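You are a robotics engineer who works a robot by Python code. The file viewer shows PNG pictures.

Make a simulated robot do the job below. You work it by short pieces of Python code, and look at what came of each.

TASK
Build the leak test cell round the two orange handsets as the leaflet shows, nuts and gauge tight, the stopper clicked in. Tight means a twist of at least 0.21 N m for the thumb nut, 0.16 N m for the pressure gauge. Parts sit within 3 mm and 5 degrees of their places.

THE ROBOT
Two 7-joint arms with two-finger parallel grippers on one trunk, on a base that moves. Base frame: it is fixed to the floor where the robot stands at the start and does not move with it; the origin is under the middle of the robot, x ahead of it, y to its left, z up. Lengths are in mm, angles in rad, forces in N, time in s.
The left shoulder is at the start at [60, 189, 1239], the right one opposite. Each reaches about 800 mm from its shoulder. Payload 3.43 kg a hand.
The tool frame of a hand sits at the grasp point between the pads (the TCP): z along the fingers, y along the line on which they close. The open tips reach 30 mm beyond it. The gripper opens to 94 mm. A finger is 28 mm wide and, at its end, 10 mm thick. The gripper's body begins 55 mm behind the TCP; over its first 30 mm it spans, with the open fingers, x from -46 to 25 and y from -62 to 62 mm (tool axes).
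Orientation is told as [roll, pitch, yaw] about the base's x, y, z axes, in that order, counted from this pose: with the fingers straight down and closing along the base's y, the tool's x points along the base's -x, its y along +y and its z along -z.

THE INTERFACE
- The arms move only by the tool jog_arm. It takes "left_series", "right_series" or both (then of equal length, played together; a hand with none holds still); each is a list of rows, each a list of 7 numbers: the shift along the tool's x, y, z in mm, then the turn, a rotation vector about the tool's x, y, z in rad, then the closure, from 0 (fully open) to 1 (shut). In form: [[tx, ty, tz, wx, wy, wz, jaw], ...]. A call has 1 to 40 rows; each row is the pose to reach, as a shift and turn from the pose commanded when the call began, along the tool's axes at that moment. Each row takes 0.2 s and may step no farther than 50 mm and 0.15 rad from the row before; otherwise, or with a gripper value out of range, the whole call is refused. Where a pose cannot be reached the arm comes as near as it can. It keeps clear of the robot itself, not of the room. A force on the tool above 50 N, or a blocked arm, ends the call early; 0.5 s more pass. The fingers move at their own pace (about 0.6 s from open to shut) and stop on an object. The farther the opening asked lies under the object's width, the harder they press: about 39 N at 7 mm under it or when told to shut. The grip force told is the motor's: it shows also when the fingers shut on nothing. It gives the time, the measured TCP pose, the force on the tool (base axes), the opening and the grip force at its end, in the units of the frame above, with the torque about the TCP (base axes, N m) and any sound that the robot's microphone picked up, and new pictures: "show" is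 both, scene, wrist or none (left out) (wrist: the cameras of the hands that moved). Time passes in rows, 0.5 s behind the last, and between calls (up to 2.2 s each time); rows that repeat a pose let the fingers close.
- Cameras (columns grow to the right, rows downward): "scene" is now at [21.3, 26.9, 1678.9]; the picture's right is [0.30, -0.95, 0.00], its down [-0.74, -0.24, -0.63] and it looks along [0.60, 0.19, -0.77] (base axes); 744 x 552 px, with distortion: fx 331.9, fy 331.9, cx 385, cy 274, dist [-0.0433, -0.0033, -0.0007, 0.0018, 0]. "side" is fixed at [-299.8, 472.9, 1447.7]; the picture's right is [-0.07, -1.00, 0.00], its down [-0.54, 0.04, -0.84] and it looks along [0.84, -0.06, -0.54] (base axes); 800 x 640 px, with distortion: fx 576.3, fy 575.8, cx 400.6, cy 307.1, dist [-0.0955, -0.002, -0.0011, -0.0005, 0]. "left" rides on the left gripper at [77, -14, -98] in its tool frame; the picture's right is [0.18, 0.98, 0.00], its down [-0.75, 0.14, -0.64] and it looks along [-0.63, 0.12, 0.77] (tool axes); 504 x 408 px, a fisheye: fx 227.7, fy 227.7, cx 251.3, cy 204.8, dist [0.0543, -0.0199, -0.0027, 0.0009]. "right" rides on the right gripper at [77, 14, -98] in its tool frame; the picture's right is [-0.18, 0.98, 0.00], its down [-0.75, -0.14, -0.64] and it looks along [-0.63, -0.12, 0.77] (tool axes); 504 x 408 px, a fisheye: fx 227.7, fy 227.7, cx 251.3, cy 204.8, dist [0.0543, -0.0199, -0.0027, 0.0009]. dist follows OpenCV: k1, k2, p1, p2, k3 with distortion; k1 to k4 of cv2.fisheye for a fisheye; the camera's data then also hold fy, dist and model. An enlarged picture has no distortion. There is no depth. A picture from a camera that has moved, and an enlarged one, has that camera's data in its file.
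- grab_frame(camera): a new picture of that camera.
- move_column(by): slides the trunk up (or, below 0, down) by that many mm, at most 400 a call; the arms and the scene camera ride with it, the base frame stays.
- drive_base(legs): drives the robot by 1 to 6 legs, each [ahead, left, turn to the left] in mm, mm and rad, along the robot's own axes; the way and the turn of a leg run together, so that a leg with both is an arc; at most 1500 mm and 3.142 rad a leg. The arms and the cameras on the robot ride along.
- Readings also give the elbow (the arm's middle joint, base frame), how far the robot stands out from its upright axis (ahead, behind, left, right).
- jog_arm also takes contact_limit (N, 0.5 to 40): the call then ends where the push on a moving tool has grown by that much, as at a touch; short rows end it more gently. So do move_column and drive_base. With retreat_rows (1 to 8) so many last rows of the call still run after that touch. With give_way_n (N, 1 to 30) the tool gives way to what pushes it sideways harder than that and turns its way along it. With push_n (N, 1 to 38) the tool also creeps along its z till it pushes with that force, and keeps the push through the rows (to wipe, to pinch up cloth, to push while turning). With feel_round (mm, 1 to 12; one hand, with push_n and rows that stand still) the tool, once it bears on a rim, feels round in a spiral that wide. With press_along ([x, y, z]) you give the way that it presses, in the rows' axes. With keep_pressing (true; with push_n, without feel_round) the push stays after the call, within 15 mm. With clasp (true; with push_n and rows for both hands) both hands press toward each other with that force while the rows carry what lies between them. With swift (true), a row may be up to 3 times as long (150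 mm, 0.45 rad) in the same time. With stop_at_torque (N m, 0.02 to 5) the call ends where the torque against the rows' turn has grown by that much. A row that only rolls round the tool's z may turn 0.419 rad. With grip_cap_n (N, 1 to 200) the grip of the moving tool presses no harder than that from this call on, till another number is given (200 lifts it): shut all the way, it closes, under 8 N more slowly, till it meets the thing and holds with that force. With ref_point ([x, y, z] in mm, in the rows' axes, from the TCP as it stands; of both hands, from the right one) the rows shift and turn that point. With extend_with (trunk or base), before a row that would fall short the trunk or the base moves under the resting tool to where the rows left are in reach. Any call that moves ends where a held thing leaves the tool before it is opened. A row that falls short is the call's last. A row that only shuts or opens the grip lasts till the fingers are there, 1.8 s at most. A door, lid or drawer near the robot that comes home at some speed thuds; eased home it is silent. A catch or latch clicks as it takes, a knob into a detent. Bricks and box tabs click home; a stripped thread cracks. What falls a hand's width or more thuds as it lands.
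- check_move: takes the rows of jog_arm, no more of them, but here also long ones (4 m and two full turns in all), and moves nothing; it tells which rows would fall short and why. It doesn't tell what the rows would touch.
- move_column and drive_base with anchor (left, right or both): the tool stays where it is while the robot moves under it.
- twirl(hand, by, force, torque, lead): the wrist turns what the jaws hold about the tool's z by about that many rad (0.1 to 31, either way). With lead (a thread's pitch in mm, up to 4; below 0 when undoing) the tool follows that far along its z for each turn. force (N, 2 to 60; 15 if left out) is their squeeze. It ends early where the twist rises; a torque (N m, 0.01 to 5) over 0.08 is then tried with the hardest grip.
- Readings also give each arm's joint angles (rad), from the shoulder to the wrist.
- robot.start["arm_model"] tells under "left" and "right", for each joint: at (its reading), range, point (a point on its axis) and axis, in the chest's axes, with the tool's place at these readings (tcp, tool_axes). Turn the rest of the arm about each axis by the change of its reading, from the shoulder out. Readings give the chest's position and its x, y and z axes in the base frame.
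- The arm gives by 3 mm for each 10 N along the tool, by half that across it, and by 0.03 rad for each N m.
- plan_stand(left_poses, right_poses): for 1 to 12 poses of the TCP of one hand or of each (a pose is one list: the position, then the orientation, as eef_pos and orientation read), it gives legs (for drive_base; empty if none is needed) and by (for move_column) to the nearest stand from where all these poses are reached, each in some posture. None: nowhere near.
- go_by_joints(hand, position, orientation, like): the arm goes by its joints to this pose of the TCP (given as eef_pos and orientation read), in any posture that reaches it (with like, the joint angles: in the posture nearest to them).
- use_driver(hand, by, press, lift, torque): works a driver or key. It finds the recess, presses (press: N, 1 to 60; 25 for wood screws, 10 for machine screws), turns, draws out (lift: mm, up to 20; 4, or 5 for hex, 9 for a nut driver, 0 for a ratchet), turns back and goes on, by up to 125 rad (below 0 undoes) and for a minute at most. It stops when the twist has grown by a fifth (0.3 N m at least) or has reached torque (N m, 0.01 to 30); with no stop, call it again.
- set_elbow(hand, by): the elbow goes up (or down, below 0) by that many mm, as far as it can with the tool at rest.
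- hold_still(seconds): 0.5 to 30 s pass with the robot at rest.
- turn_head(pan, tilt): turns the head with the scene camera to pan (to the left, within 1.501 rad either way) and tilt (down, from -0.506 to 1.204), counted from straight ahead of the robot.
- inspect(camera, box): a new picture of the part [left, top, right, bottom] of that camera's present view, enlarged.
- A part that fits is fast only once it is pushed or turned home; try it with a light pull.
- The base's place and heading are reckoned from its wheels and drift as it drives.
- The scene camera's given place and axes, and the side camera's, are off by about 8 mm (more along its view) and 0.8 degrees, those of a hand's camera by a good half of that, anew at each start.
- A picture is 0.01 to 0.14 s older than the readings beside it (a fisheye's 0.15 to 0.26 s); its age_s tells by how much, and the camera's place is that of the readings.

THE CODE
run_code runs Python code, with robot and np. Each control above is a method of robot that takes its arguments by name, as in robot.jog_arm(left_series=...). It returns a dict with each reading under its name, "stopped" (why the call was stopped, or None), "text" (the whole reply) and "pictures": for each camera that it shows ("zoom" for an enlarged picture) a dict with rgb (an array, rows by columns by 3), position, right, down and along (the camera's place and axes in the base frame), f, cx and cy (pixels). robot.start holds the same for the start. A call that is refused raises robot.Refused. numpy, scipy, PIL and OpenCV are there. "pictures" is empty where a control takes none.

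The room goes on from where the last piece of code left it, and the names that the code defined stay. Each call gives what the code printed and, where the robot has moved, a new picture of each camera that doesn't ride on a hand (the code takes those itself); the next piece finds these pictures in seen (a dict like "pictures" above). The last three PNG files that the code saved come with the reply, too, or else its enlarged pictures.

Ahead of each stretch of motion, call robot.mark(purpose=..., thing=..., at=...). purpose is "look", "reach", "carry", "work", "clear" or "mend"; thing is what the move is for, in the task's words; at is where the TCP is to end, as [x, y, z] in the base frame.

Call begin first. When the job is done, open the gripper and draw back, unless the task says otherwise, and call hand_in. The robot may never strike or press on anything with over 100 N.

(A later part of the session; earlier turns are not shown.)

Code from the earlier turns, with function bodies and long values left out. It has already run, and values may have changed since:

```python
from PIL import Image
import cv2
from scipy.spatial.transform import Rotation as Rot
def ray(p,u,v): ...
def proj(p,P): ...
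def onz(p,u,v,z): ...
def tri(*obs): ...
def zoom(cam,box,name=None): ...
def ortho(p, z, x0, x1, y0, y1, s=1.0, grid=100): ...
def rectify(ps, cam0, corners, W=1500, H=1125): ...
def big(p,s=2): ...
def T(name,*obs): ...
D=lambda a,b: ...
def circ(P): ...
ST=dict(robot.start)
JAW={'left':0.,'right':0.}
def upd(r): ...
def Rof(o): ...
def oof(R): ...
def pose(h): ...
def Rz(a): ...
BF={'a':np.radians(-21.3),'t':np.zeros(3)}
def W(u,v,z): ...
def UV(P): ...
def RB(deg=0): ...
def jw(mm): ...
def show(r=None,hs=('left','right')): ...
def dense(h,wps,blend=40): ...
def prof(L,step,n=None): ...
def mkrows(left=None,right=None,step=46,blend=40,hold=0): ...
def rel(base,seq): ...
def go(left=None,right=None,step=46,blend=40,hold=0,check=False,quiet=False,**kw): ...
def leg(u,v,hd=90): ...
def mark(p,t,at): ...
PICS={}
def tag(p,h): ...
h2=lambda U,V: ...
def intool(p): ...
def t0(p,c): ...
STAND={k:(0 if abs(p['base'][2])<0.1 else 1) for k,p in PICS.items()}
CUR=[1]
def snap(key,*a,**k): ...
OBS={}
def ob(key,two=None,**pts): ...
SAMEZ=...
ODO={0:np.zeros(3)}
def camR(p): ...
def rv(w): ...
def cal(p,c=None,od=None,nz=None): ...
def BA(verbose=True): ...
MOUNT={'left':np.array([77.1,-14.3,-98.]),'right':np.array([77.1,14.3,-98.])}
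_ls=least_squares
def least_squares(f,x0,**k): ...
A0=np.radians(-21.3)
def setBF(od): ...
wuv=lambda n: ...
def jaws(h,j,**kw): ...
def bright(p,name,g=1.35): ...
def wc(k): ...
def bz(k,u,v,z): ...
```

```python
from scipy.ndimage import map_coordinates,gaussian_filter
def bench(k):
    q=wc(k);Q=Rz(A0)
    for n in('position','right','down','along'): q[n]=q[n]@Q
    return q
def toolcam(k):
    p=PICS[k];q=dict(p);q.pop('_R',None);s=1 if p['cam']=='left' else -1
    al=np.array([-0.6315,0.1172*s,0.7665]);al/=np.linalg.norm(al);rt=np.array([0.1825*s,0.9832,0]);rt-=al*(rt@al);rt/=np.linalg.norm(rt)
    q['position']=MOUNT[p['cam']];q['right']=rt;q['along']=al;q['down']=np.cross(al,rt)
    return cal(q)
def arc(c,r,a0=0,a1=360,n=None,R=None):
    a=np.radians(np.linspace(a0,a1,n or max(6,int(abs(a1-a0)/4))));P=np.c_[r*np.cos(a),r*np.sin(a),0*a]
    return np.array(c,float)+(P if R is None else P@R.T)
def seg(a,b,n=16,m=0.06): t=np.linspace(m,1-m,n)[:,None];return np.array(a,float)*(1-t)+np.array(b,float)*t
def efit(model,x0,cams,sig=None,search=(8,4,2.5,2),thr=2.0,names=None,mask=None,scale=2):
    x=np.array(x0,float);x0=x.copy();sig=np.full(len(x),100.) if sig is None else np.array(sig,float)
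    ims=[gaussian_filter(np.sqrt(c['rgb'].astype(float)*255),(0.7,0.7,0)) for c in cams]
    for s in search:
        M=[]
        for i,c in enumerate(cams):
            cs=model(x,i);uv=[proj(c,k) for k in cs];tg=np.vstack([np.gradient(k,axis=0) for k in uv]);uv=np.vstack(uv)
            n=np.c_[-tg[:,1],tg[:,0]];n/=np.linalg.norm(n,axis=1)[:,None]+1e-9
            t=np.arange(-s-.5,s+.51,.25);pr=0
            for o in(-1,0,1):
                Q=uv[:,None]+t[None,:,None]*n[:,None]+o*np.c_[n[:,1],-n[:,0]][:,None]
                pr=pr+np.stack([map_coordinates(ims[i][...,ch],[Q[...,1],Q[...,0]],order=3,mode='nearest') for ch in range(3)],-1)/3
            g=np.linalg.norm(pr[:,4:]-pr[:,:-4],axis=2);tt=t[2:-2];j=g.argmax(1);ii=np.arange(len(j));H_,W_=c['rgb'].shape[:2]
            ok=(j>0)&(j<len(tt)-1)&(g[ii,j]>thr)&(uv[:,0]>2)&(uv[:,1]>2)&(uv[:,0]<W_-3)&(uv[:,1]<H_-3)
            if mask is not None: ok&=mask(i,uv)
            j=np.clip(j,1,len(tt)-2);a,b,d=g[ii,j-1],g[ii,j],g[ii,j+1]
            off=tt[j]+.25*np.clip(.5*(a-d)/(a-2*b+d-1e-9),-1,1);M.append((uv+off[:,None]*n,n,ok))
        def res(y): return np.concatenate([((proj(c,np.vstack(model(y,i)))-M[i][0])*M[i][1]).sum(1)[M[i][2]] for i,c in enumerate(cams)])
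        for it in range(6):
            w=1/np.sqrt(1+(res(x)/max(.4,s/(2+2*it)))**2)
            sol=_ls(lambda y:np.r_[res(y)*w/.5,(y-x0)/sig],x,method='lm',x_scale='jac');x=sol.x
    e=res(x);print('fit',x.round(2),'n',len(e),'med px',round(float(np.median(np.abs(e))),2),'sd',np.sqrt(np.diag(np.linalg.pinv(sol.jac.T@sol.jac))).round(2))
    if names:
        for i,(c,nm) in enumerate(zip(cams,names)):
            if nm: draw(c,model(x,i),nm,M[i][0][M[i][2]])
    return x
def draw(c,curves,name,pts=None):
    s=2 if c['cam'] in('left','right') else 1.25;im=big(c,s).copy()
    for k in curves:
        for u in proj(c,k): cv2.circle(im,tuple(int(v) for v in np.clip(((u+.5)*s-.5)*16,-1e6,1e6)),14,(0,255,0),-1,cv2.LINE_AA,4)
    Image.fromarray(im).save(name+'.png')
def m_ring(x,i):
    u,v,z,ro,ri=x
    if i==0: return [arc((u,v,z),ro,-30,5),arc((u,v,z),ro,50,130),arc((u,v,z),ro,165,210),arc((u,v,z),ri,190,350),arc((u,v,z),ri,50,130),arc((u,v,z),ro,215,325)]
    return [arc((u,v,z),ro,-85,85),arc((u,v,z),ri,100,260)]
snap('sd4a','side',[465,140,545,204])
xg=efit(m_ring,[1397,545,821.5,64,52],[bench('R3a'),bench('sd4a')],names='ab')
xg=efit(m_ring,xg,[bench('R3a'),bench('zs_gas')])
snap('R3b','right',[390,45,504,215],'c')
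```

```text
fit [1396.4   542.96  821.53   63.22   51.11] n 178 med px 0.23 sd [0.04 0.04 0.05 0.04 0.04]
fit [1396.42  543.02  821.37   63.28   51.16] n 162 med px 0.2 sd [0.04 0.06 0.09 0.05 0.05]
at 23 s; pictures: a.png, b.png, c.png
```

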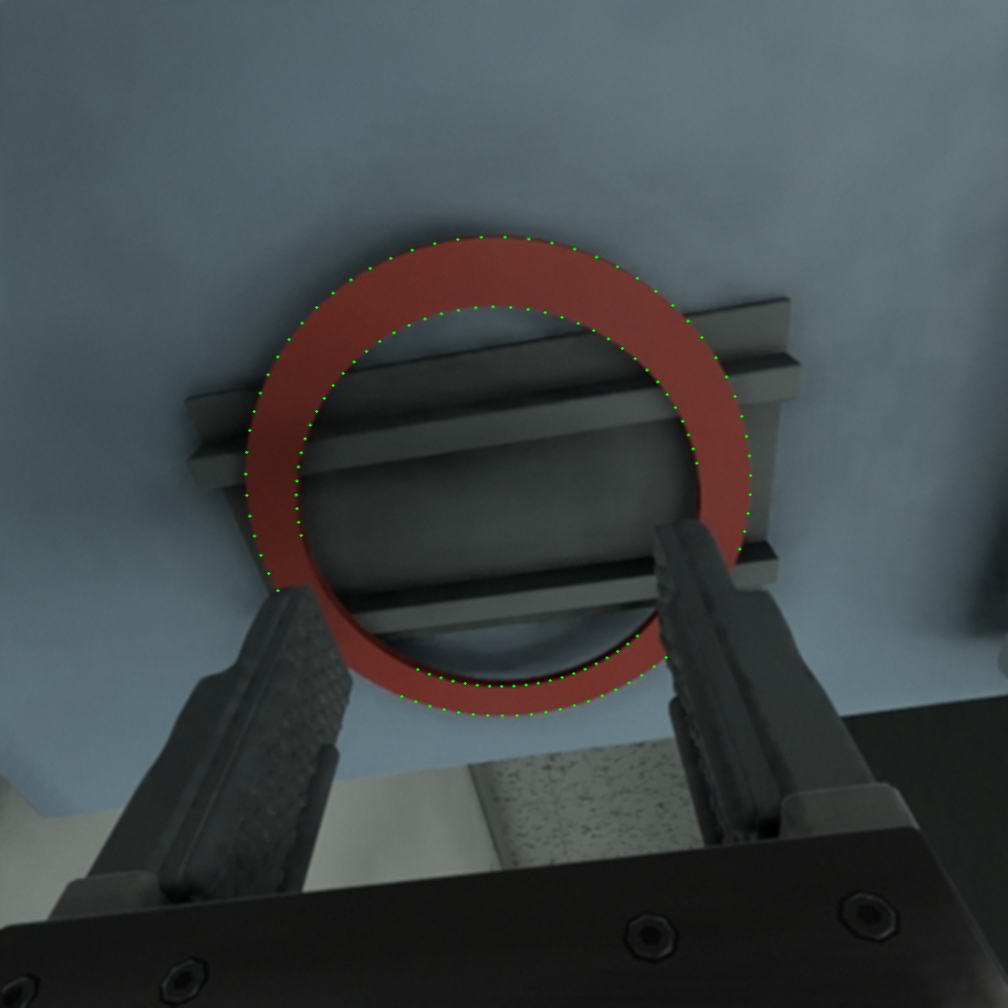

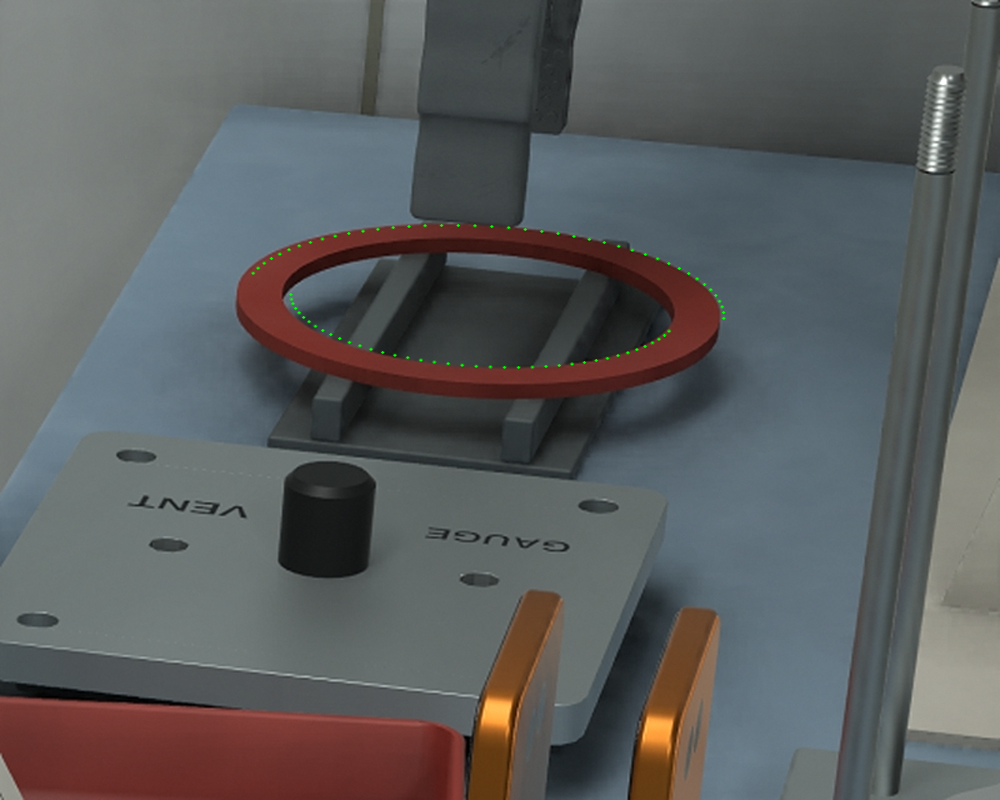

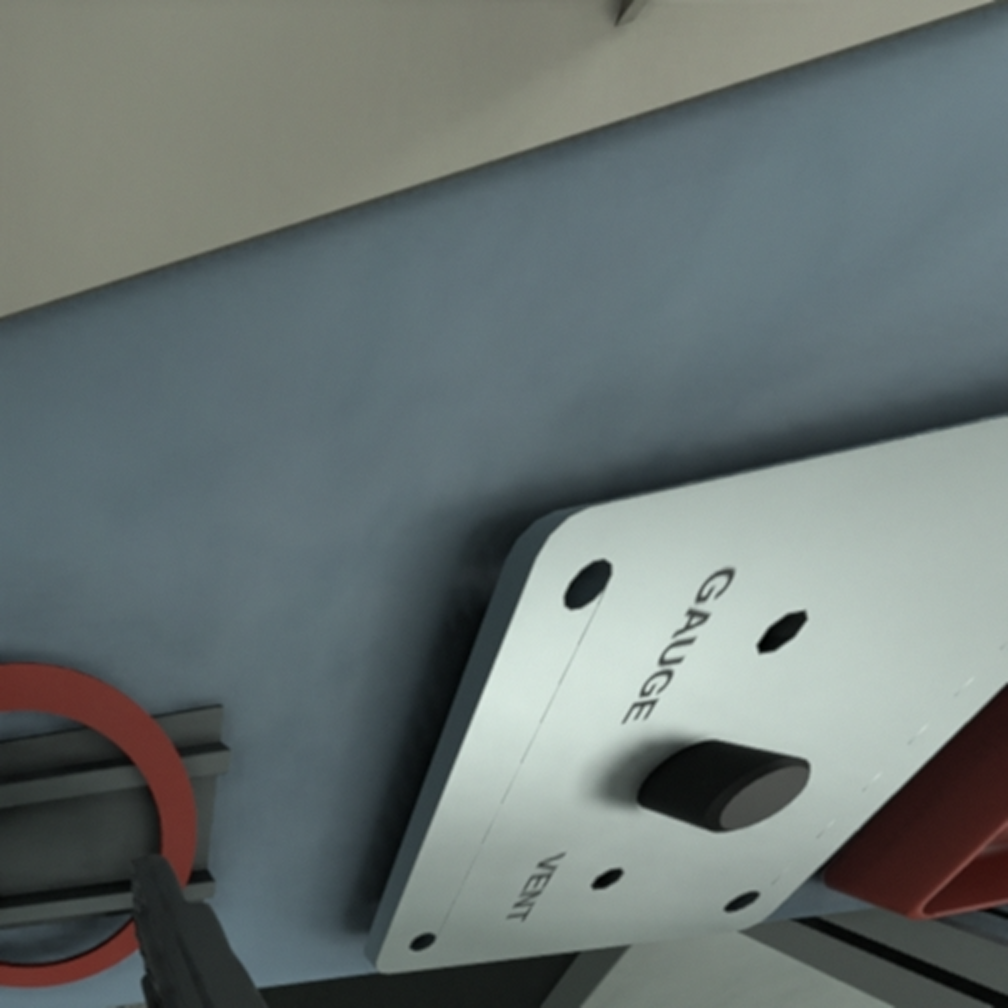

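```python
ob('R3b',lh2=(587,585),lg=(782,632),lv=(607,878),lh1=(423,941),lh0=(741,901))
ob('R3a',g0=(790,298),g1=(802,366));ob('zs_gas',g0=(499,283),g1=(486,250));ob('sd4a',g0=(571/1.25,472/1.25),g1=(532/1.25,422/1.25))
BA();setBF(ODO[2])
xg=efit(m_ring,[1397,544,821,64,52],[bench('R3a'),bench('sd4a')])
xg2=efit(m_ring,xg,[bench('R3a'),bench('zs_gas')])
def m_boss(x,i):
    u,v,z,r=x
    return [arc((u,v,z),r,0,356)]
xb=efit(m_boss,[1031,350,833,50.7],[bench('L6a'),bench('sc2a'),bench('zd_base')],names='abc')
for n in ['pk0','pk1','pk2','pk3','rFL','rBL','rFR','rBR','lh0','n1aB']: print(n,wuv(n).round(2))
show()
```

```text
cost 101.06743256732989 499 223
L0f 0.28 []
L1a 0.52 []
L2a 0.35 []
L2n 0.25 []
L2t 0.25 []
L3 0.25 []
L6a 0.3 []
R2a 0.45 []
R3a 0.22 []
R3b 0.22 []
sc1a 0.65 []
sc2a 0.41 []
sc2b 0.23 []
sd2n 0.58 []
sd4a 0.47 []
zd_base 0.67 []
zd_gas 0.28 []
zd_mid 0.98 [('rBL', array([-0.2, -2.4]))]
zd_nest 0.59 []
zd_tray 0.69 []
zl_nest 0.63 []
zl_tray 0.42 []
zs_base 0.61 []
zs_gas 0.54 []
zs_mid 0.52 []
left fingers [-0.4  0.8 -0.2  1.1 -1.   0.1  0.4 -1.1 -0.1  0.3 -0.  -0.3 -0.1 -0.3  0.3 -0. ]
right fingers [-0.1 -0.8  0.1 -0.1  0.2 -0.4  0.2  0.2  0.   0.6  0.2  0.1  0.2 -0.3 -0.4 -0. ]
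F [ 13.532  48.011  29.829  24.911  38.949  21.383 -64.903]
left [ 1.69 -2.66 -2.22] [ 0.18  0.08 -0.13] +- [0.17 0.47 0.96] [0.06 0.06 0.06]
right [ 4.69 -3.42  0.71] [-0.08 -0.15 -0.05] +- [0.25 0.49 0.96] [0.09 0.08 0.07]
scene [-5.71  3.36  3.94] [-0.34  0.11 -0.13] +- [1.11 1.1  1.31] [0.06 0.07 0.07]
side [-3.81 -1.77  5.51] [-0.38  0.17  0.12] +- [1.12 0.97 1.19] [0.04 0.08 0.06]
{0: array([0., 0., 0.]), 1: array([ 5.98 , -4.664,  0.012]), 2: array([26.246, -4.018,  0.005])}
fit [1398.86  542.44  819.76   63.86   51.61] n 203 med px 0.29 sd [0.04 0.04 0.04 0.04 0.04]
fit [1398.78  542.07  820.43   63.57   51.39] n 192 med px 0.26 sd [0.04 0.05 0.08 0.05 0.04]
fit [1034.01  348.93  831.73   50.81] n 261 med px 0.33 sd [0.05 0.03 0.03 0.02]
pk0 [994.26 374.54 831.78]
pk1 [1073.32  373.96  831.79]
pk2 [1073.73  322.95  831.74]
pk3 [994.18 323.39 831.81]
rFL [ 975.06  407.68 1018.61]
rBL [1091.49  406.92 1018.66]
rFR [ 974.71  291.71 1018.66]
rBR [1090.67  290.28 1018.68]
lh0 [1124.89  608.69  825.51]
n1aB [-71.4  259.24 799.98]
left uvz [ 812.1  315.6 1090.3] rpy [0.17 0.   0.28] F [ 0.1 -0.9 -1.5] M [-0.02  0.02  0.02] w 77.7 g 38.8 q [0.497, -0.003, 0.567, 2.049, -0.007, 0.527, -0.485] elb [ 892.  170. 1511.]
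right uvz [1401.37  542.99  884.  ] rpy [ 0.   -0.11 -0.06] F [ 0.6 -0.2 -0.4] M [-0.01 -0.02 -0.04] w 71.0 g 0.1 q [0.161, 1.138, 0.236, 1.203, 0.002, 0.56, -0.162] elb [1375.  372. 1302.]
base [1135.6    9.7    0. ] 89.59 chest z 1238.1
at 23 s; pictures: a.png, b.png, c.png
```

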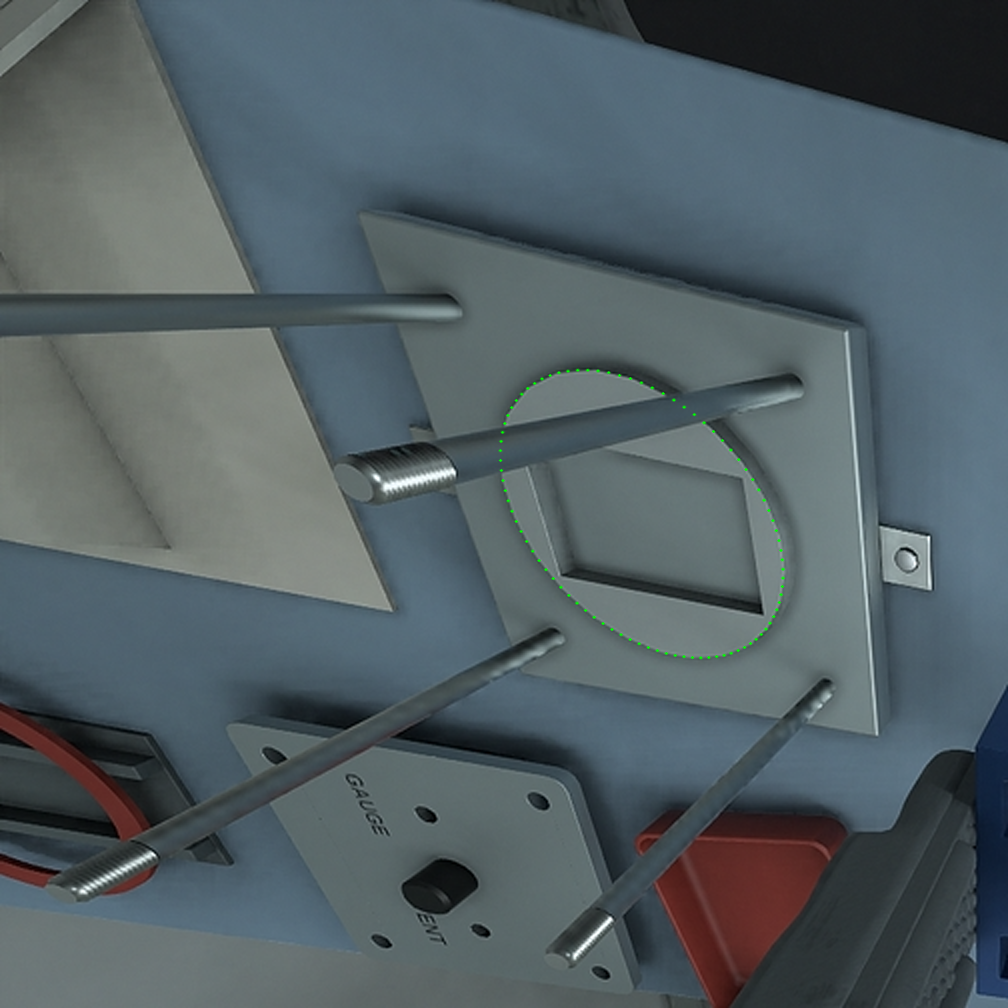

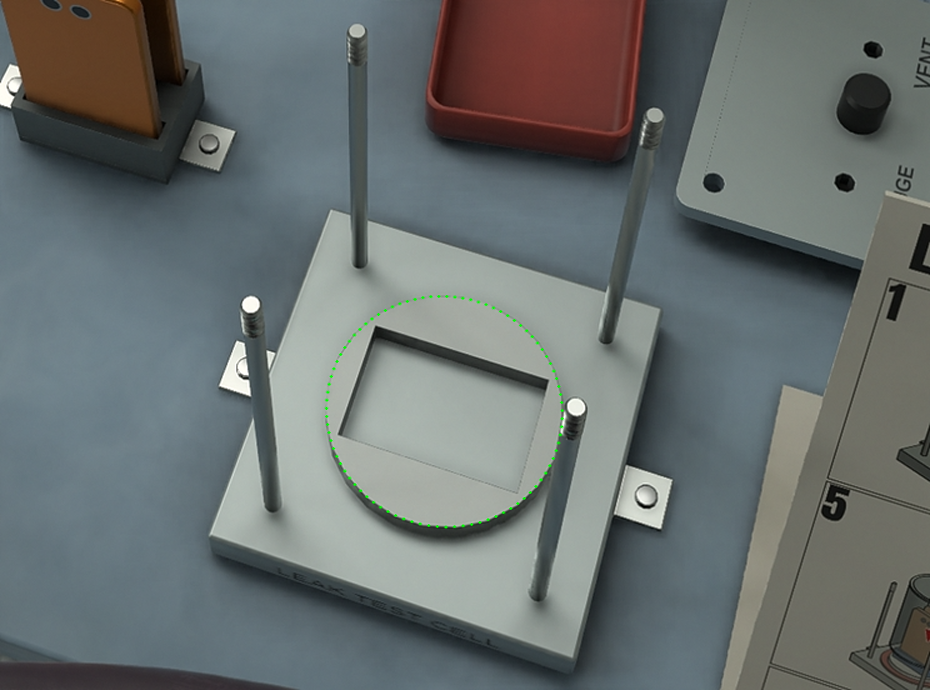

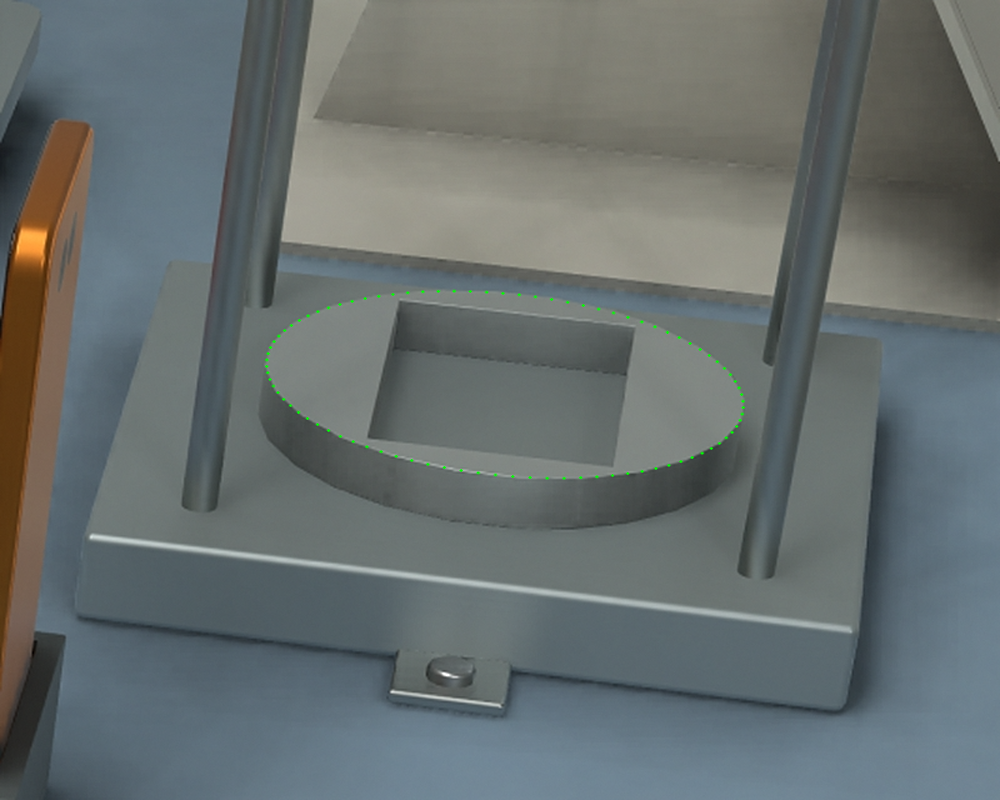

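```python
r=go(right=[(W(1398.8,542.3,845.0),RB(0),jw(72))],step=20)
snap('R4a','right',[120,50,380,270],'a')
def still(h,js,**kw):
    r=upd(robot.jog_arm(**{h+'_series':[[0,0,0,0,0,0,j] for j in js]},**kw));JAW[h]=js[-1];show(r,[h]);return r
e=UV(pose('right')[0])-[1398.8,542.3,845.0];print(e)
if abs(e[2])<1 and np.linalg.norm(e)<2 and r['stopped'] is None:
    still('right',[jw(77),jw(82),jw(88),jw(88)])
snap('R5a','right',[120,50,380,270],'b');snap('sd5a','side',[465,135,545,199],'c')
```

```text
stopped: None | t 24.0 [("right joints allow a turn about the tool's z of", [3.142, -2.793])]
right uvz [1398.68  543.54  847.4 ] rpy [ 0.    0.06 -0.06] F [-0.2 -0.4 -0.1] M [ 0.01  0.   -0.01] w 71.0 g 0.1 q [0.155, 1.25, 0.232, 1.119, 0.002, 0.539, -0.157] elb [1372.  376. 1267.]
base [1135.6    9.7    0. ] 89.59 chest z 1238.1
[-0.124  1.243  2.4  ]
at 24 s; pictures: scene, side, a.png, b.png, c.png
```

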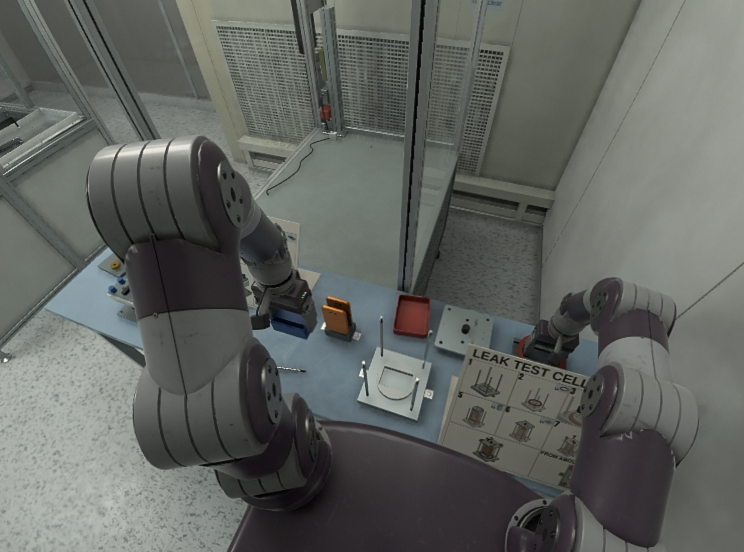

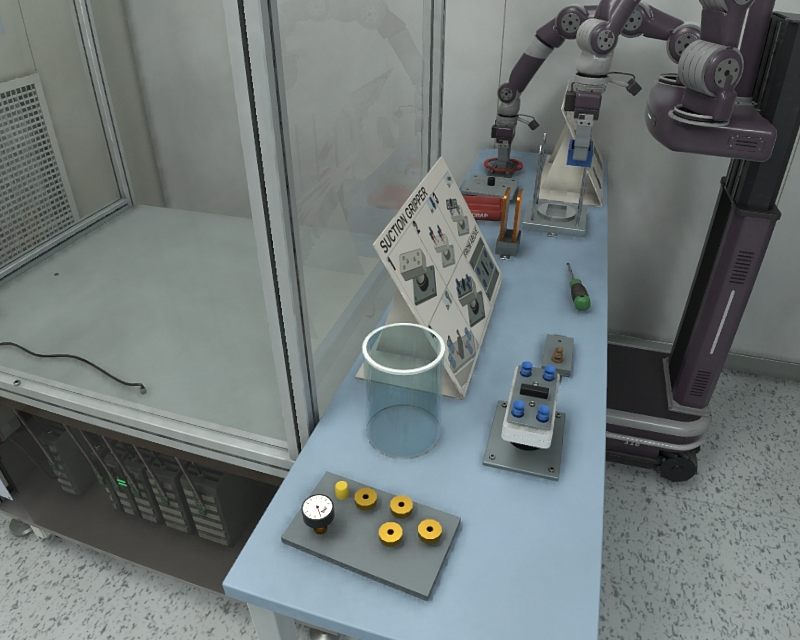

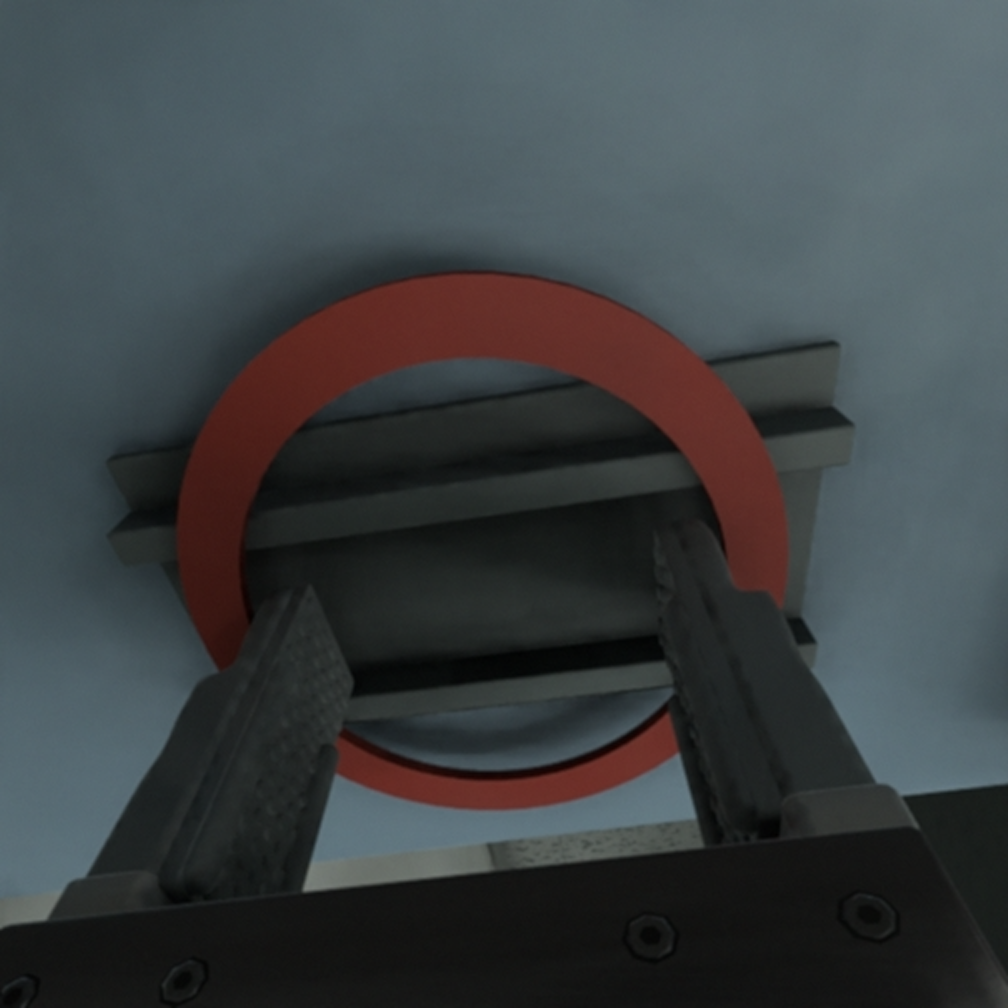

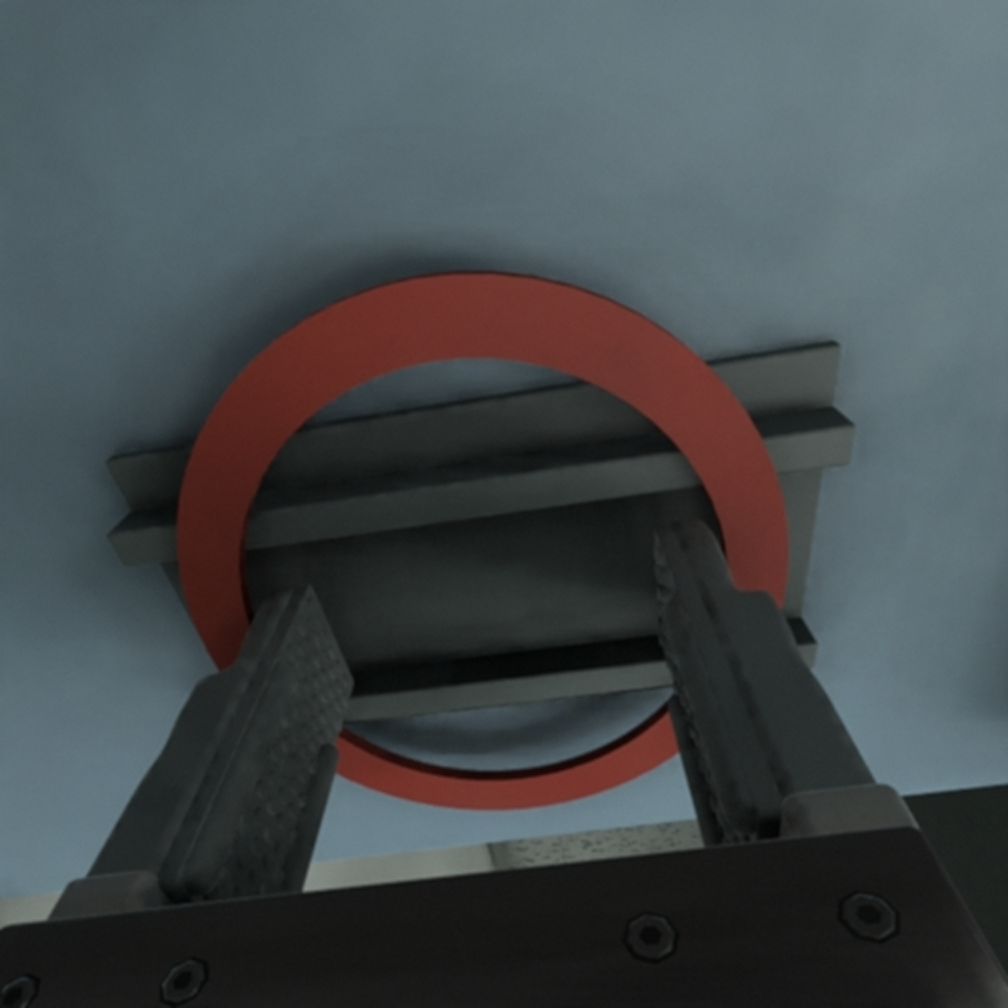

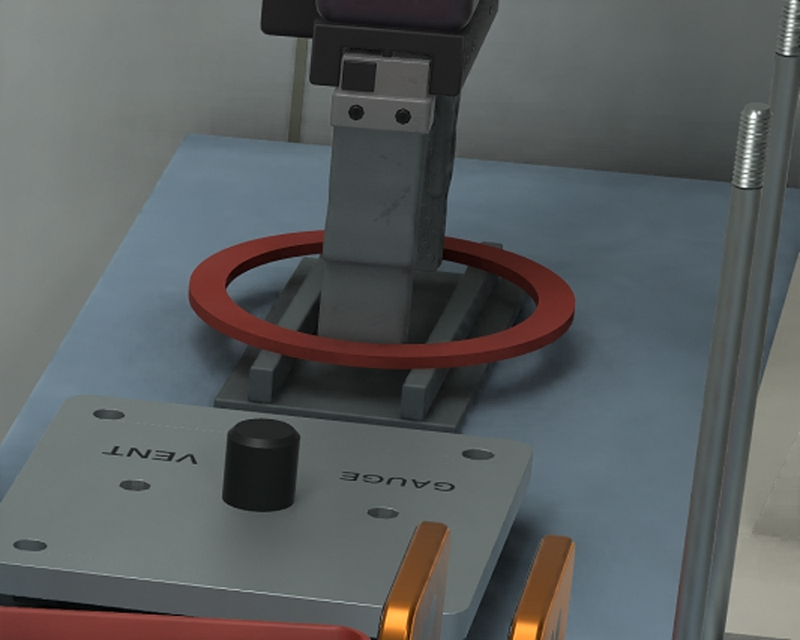

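```python
def camtcp(k):
    p=PICS[k];t=toolcam(k);c=cal(p);R=camR(c)@camR(t).T;return c['position']-R@t['position'],R
for k in ['R0','R1','R2','R3a','R4a','R5a','L0','L1','L2','L3','L4','L5','L6']:
    p,R=camtcp(k);print(k,(p-PICS[k]['tp']).round(2),np.degrees(Rot.from_matrix(PICS[k]['tR'].T@R).as_rotvec()).round(2))
def m_ring(x,i):
    u,v,z,ro,ri=x
    if i==0: return [arc((u,v,z),ro,60,120),arc((u,v,z),ri,200,345),arc((u,v,z),ri,60,120),arc((u,v,z),ro,185,360)]
    return [arc((u,v,z),ro,-85,-25),arc((u,v,z),ro,25,85),arc((u,v,z),ri,100,260)]
xg=efit(m_ring,[1398.8,542.3,820,63.8,51.6],[bench('R4a')],sig=[9,9,9,.01,.01])
xg=efit(m_ring,[1398.8,542.3,820,63.8,51.6],[bench('R3a')],sig=[9,9,9,.01,.01])
print(UV(camtcp('R4a')[0]),UV(camtcp('R3a')[0]))
```

```text
R0 [0.09 0.66 0.43] [-0.01 -0.06 -0.01]
R1 [-0.44  0.3  -0.22] [-0.04  0.23 -0.01]
R2 [0.04 0.43 0.95] [0.03 0.02 0.12]
R3a [-1.26  0.58  1.46] [-0.02  0.07  0.26]
R4a [-0.56 -0.24 -1.19] [-0.05  0.08  0.05]
R5a [-0.56 -0.24 -1.19] [-0.05  0.08  0.05]
L0 [-0.19  0.08 -0.37] [-0.02 -0.01  0.02]
L1 [ 0.61  0.7  -0.06] [ 0.04 -0.02 -0.11]
L2 [ 0.28  0.15 -0.58] [ 0.08  0.05 -0.13]
L3 [-1.15 -0.09 -0.1 ] [ 0.05 -0.02 -0.13]
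L4 [-0.48 -0.39 -0.5 ] [-0.03 -0.07  0.01]
L5 [-0.82  1.31  0.71] [ 0.14  0.1  -0.13]
L6 [ 0.18  0.1  -0.32] [ 0.05  0.18 -0.07]
fit [1399.7   542.8   818.61   63.8    51.6 ] n 109 med px 0.15 sd [0.03 0.03 0.07 0.01 0.01]
fit [1398.88  542.36  819.69   63.8    51.6 ] n 109 med px 0.16 sd [0.04 0.04 0.1  0.01 0.01]
[1398.238  543.116  846.208] [1399.98   543.069  885.458]
at 24 s; pictures: none, as the robot has not moved
```

```python
EST={}
def rpose(h): return np.array(ST[h+'_eef_pos'],float),Rof(ST[h+'_orientation'])
def pose(h):
    if h in EST and EST[h][0]==ST['clock']: return EST[h][1].copy(),EST[h][2].copy()
    return rpose(h)
def nomR(h):
    s=1 if h=='left' else -1
    al=np.array([-0.6315,0.1172*s,0.7665]);al/=np.linalg.norm(al);rt=np.array([0.1825*s,0.9832,0]);rt-=al*(rt@al);rt/=np.linalg.norm(rt)
    return np.stack([rt,np.cross(al,rt),al],1)
def fuse(p):
    if p.get('fused'): return
    h=p['cam'];Rc=camR(p)@nomR(h).T;pc=p['position']-Rc@MOUNT[h]
    Ra=Rot.from_matrix([Rc,p['tR']]).mean().as_matrix();pa=(pc+p['tp'])/2
    p['position']=pa+Ra@MOUNT[h];p['right'],p['down'],p['along']=(Ra@nomR(h)).T;p['tp'],p['tR']=pa,Ra;p['fused']=True;p.pop('_R',None)
for k,p in PICS.items():
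    if p['cam'] in('left','right'): fuse(p)
def snap(key,cam,box=None,name=None,s=2):
    p=zoom(cam,box) if box is not None else robot.grab_frame(camera=cam)['pictures'][cam]
    p=dict(p);p['cam']=cam;p['base']=list(ST['robot x, y, heading']);STAND[key]=CUR[0]
    if cam in('left','right'):
        p['tp'],p['tR']=rpose(cam);p['w']=ST[cam+'_grip_width'];fuse(p);EST[cam]=(ST['clock'],p['tp'],p['tR'])
    PICS[key]=p
    if name: Image.fromarray(big(p,s) if cam in('left','right') else p['rgb']).save(name+'.png')
    return p
def dv(du,dv_,dz): return Rz(BF['a'])@np.array([du,dv_,dz],float)
p,R=pose('right');d=list(map(float,R.T@dv(1.4,-0.3,-2.8)))
r=upd(robot.jog_arm(right_series=[d+[0,0,0,jw(w)] for w in(72,72,77,82,88,88)]));JAW['right']=jw(88);show(r,['right'])
snap('R5a','right',[120,50,380,270],'a');snap('sd5a','side',[465,135,545,199],'b')
def m_ringT(x,i):
    c=x[:3];R=rv([np.radians(x[3]),np.radians(x[4]),0]);ro,ri=63.8,51.6
    return [arc(c,ro,-90,90,R=R),arc(c,ri,-68,68,R=R),arc(c,ro,152,208,R=R),arc(c,ri,150,210,R=R)]
xr=efit(m_ringT,[0,0,25,0,0],[toolcam('R5a')],names='a')
```

```text
stopped: None | t 30.3 [('left_mean force', [0.07, -0.01, -1.37]), ('right_mean force', [-0.12, -0.02, -0.13]), ("right joints allow a turn about the tool's z of", [3.142, -2.793])]
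right uvz [1399.99  543.2   843.6 ] rpy [-0.06  0.23  0.05] F [ 0.1 -0.4 -0.5] M [-0.05 -0.02  0.  ] w 82.6 g 0.0 q [0.157, 1.262, 0.23, 1.108, 0.0, 0.541, -0.157] elb [1370.  372. 1264.]
base [1135.6    9.7    0. ] 89.59 chest z 1238.1
fit [ 0.01 -0.15 22.87  0.14 -0.04] n 107 med px 0.17 sd [0.03 0.04 0.09 0.14 0.09]
at 30 s; pictures: scene, side, b.png, a.png
```

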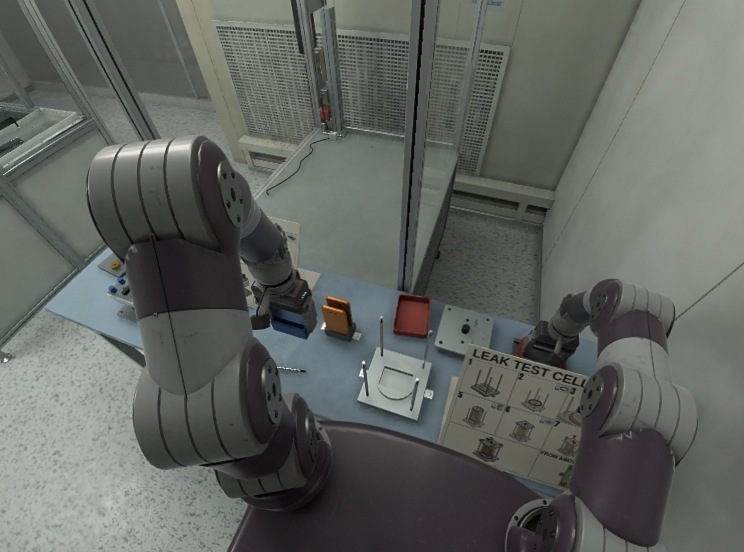

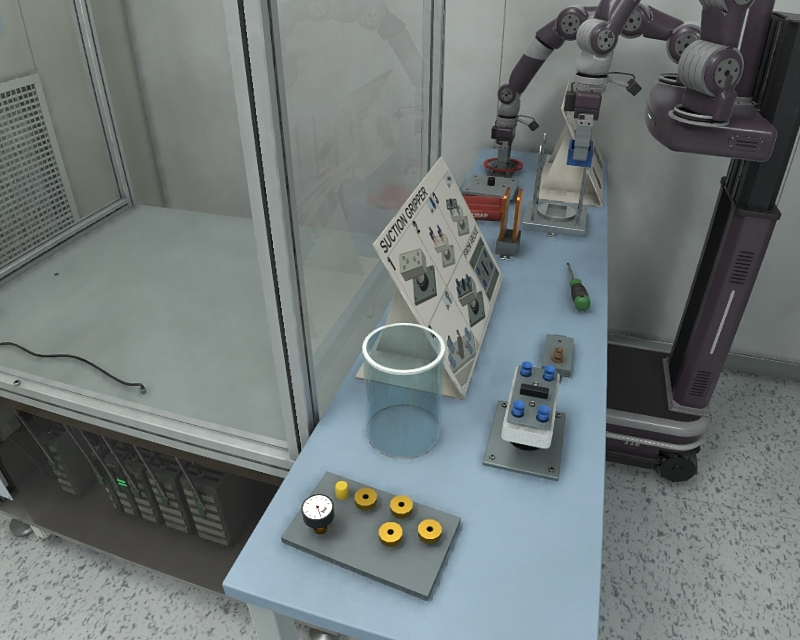

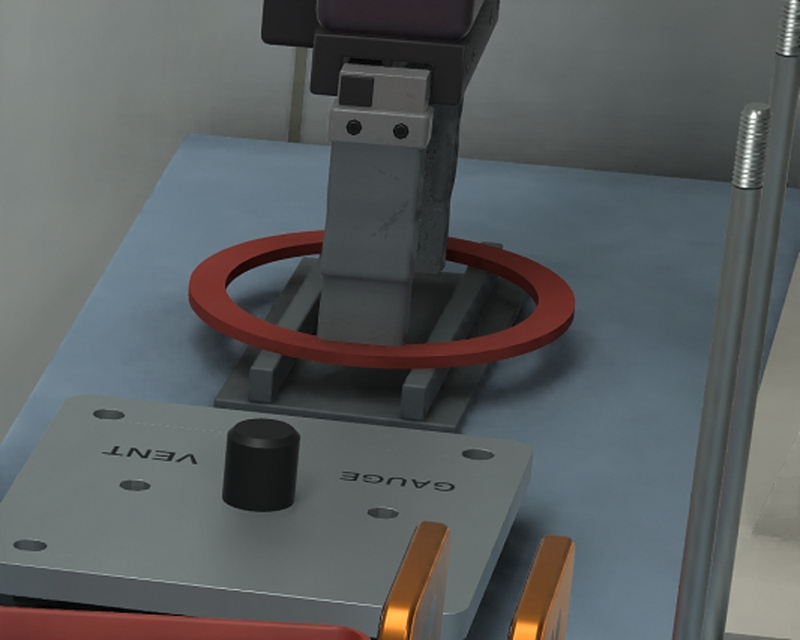

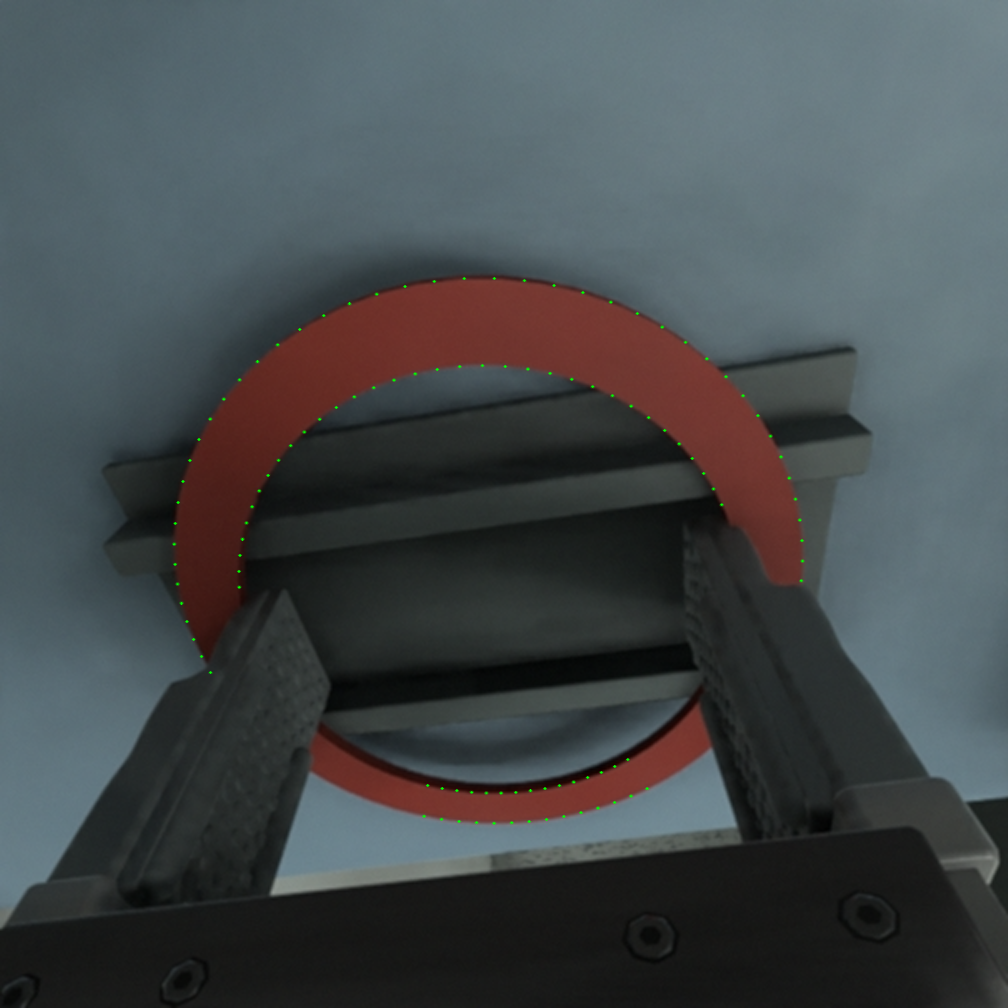

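```python
mark('carry','red gasket ring',W(1034,349,863))
r=go(right=[(W(1399,543,900),)],step=25)
snap('R6a','right',[120,50,380,270],'a');snap('sd6a','side',[455,110,555,190],'b')
xr=efit(m_ringT,xr,[toolcam('R6a')],names='a')
```

```text
stopped: None | t 31.8 [("right joints allow a turn about the tool's z of", [3.142, -2.793])]
right uvz [1399.26  541.52  898.4 ] rpy [-0.06  0.23  0.05] F [-0.   0.1  0.7] M [ 0.    0.02 -0.02] w 82.6 g 0.0 q [0.157, 1.093, 0.244, 1.229, 0.0, 0.578, -0.157] elb [1372.  366. 1314.]
base [1135.6    9.7    0. ] 89.59 chest z 1238.1
fit [-0.09 -0.1  23.12  0.09 -0.3 ] n 107 med px 0.19 sd [0.03 0.05 0.09 0.14 0.09]
at 32 s; pictures: scene, side, b.png, a.png
```

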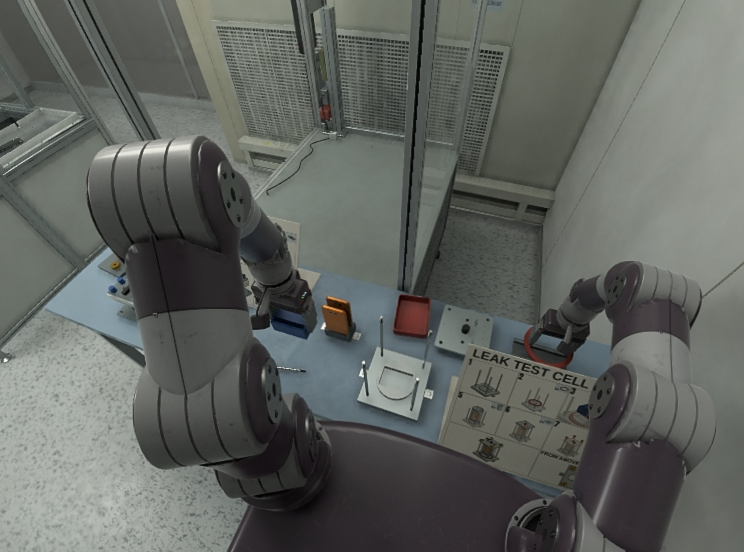

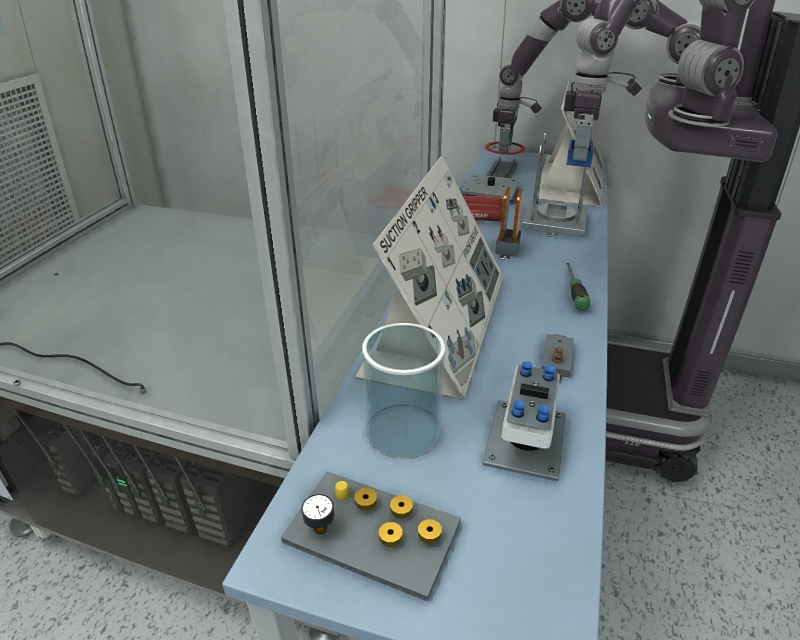

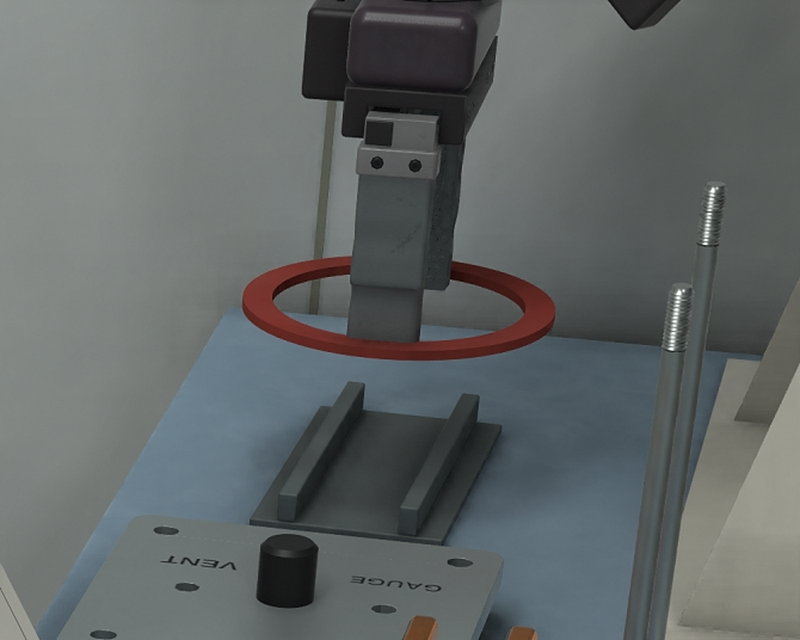

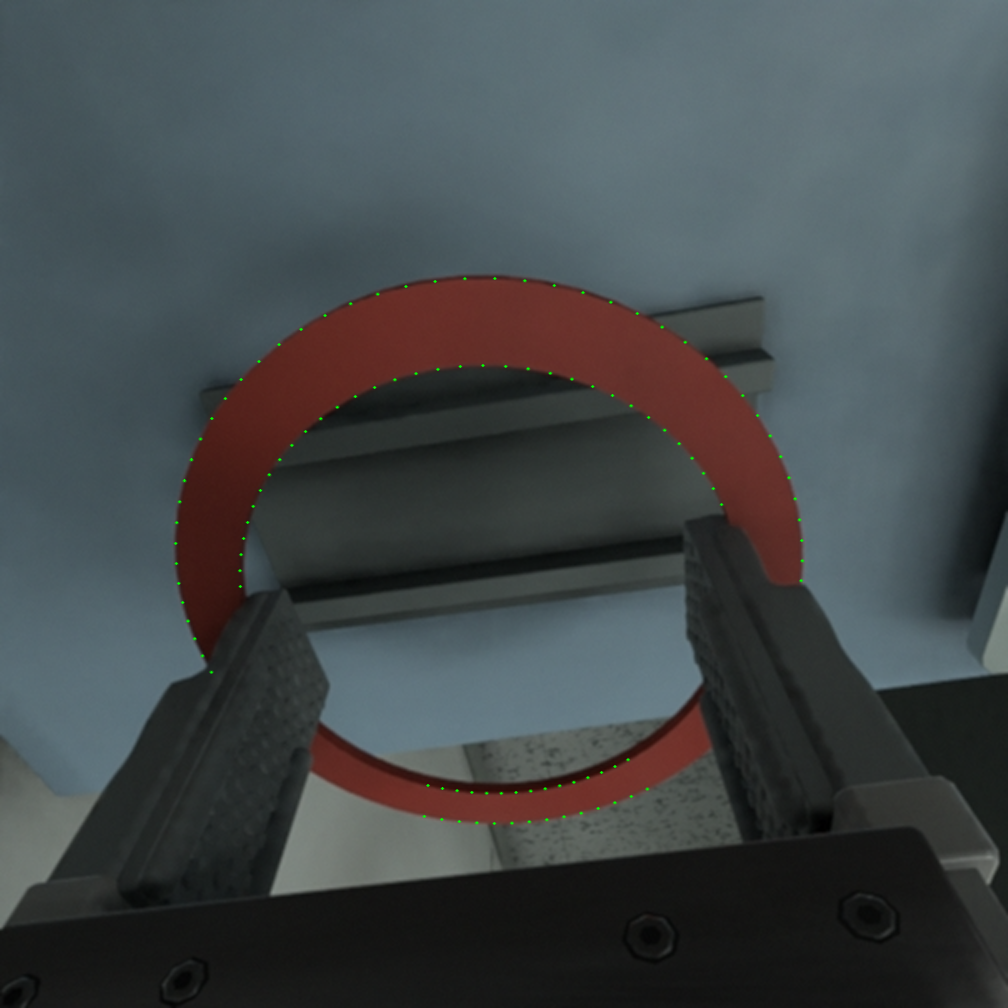

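```python
CY=-0.4
r=go(right=[(W(1399,543,1140),),(W(1120,395,1140),),(W(1034,349,1125),RB(CY)),(W(1034,349,1068),)],blend=70,step=42)
snap('R7','right',None,'a');snap('R7a','right',[140,20,370,240],'b')
```

```text
stopped: None | t 36.1 [("right joints allow a turn about the tool's z of", [2.094, -3.665])]
right uvz [1033.89  349.46 1067.2 ] rpy [ 0.06 -0.11 -0.06] F [0.8 0.3 0. ] M [ 0.03 -0.03  0.02] w 82.6 g 0.1 q [-0.801, 0.473, 0.314, 1.695, -0.005, 0.654, 0.806] elb [1175.  214. 1466.]
base [1135.6    9.7    0. ] 89.59 chest z 1236.9
at 36 s; pictures: scene, side, a.png, b.png
```

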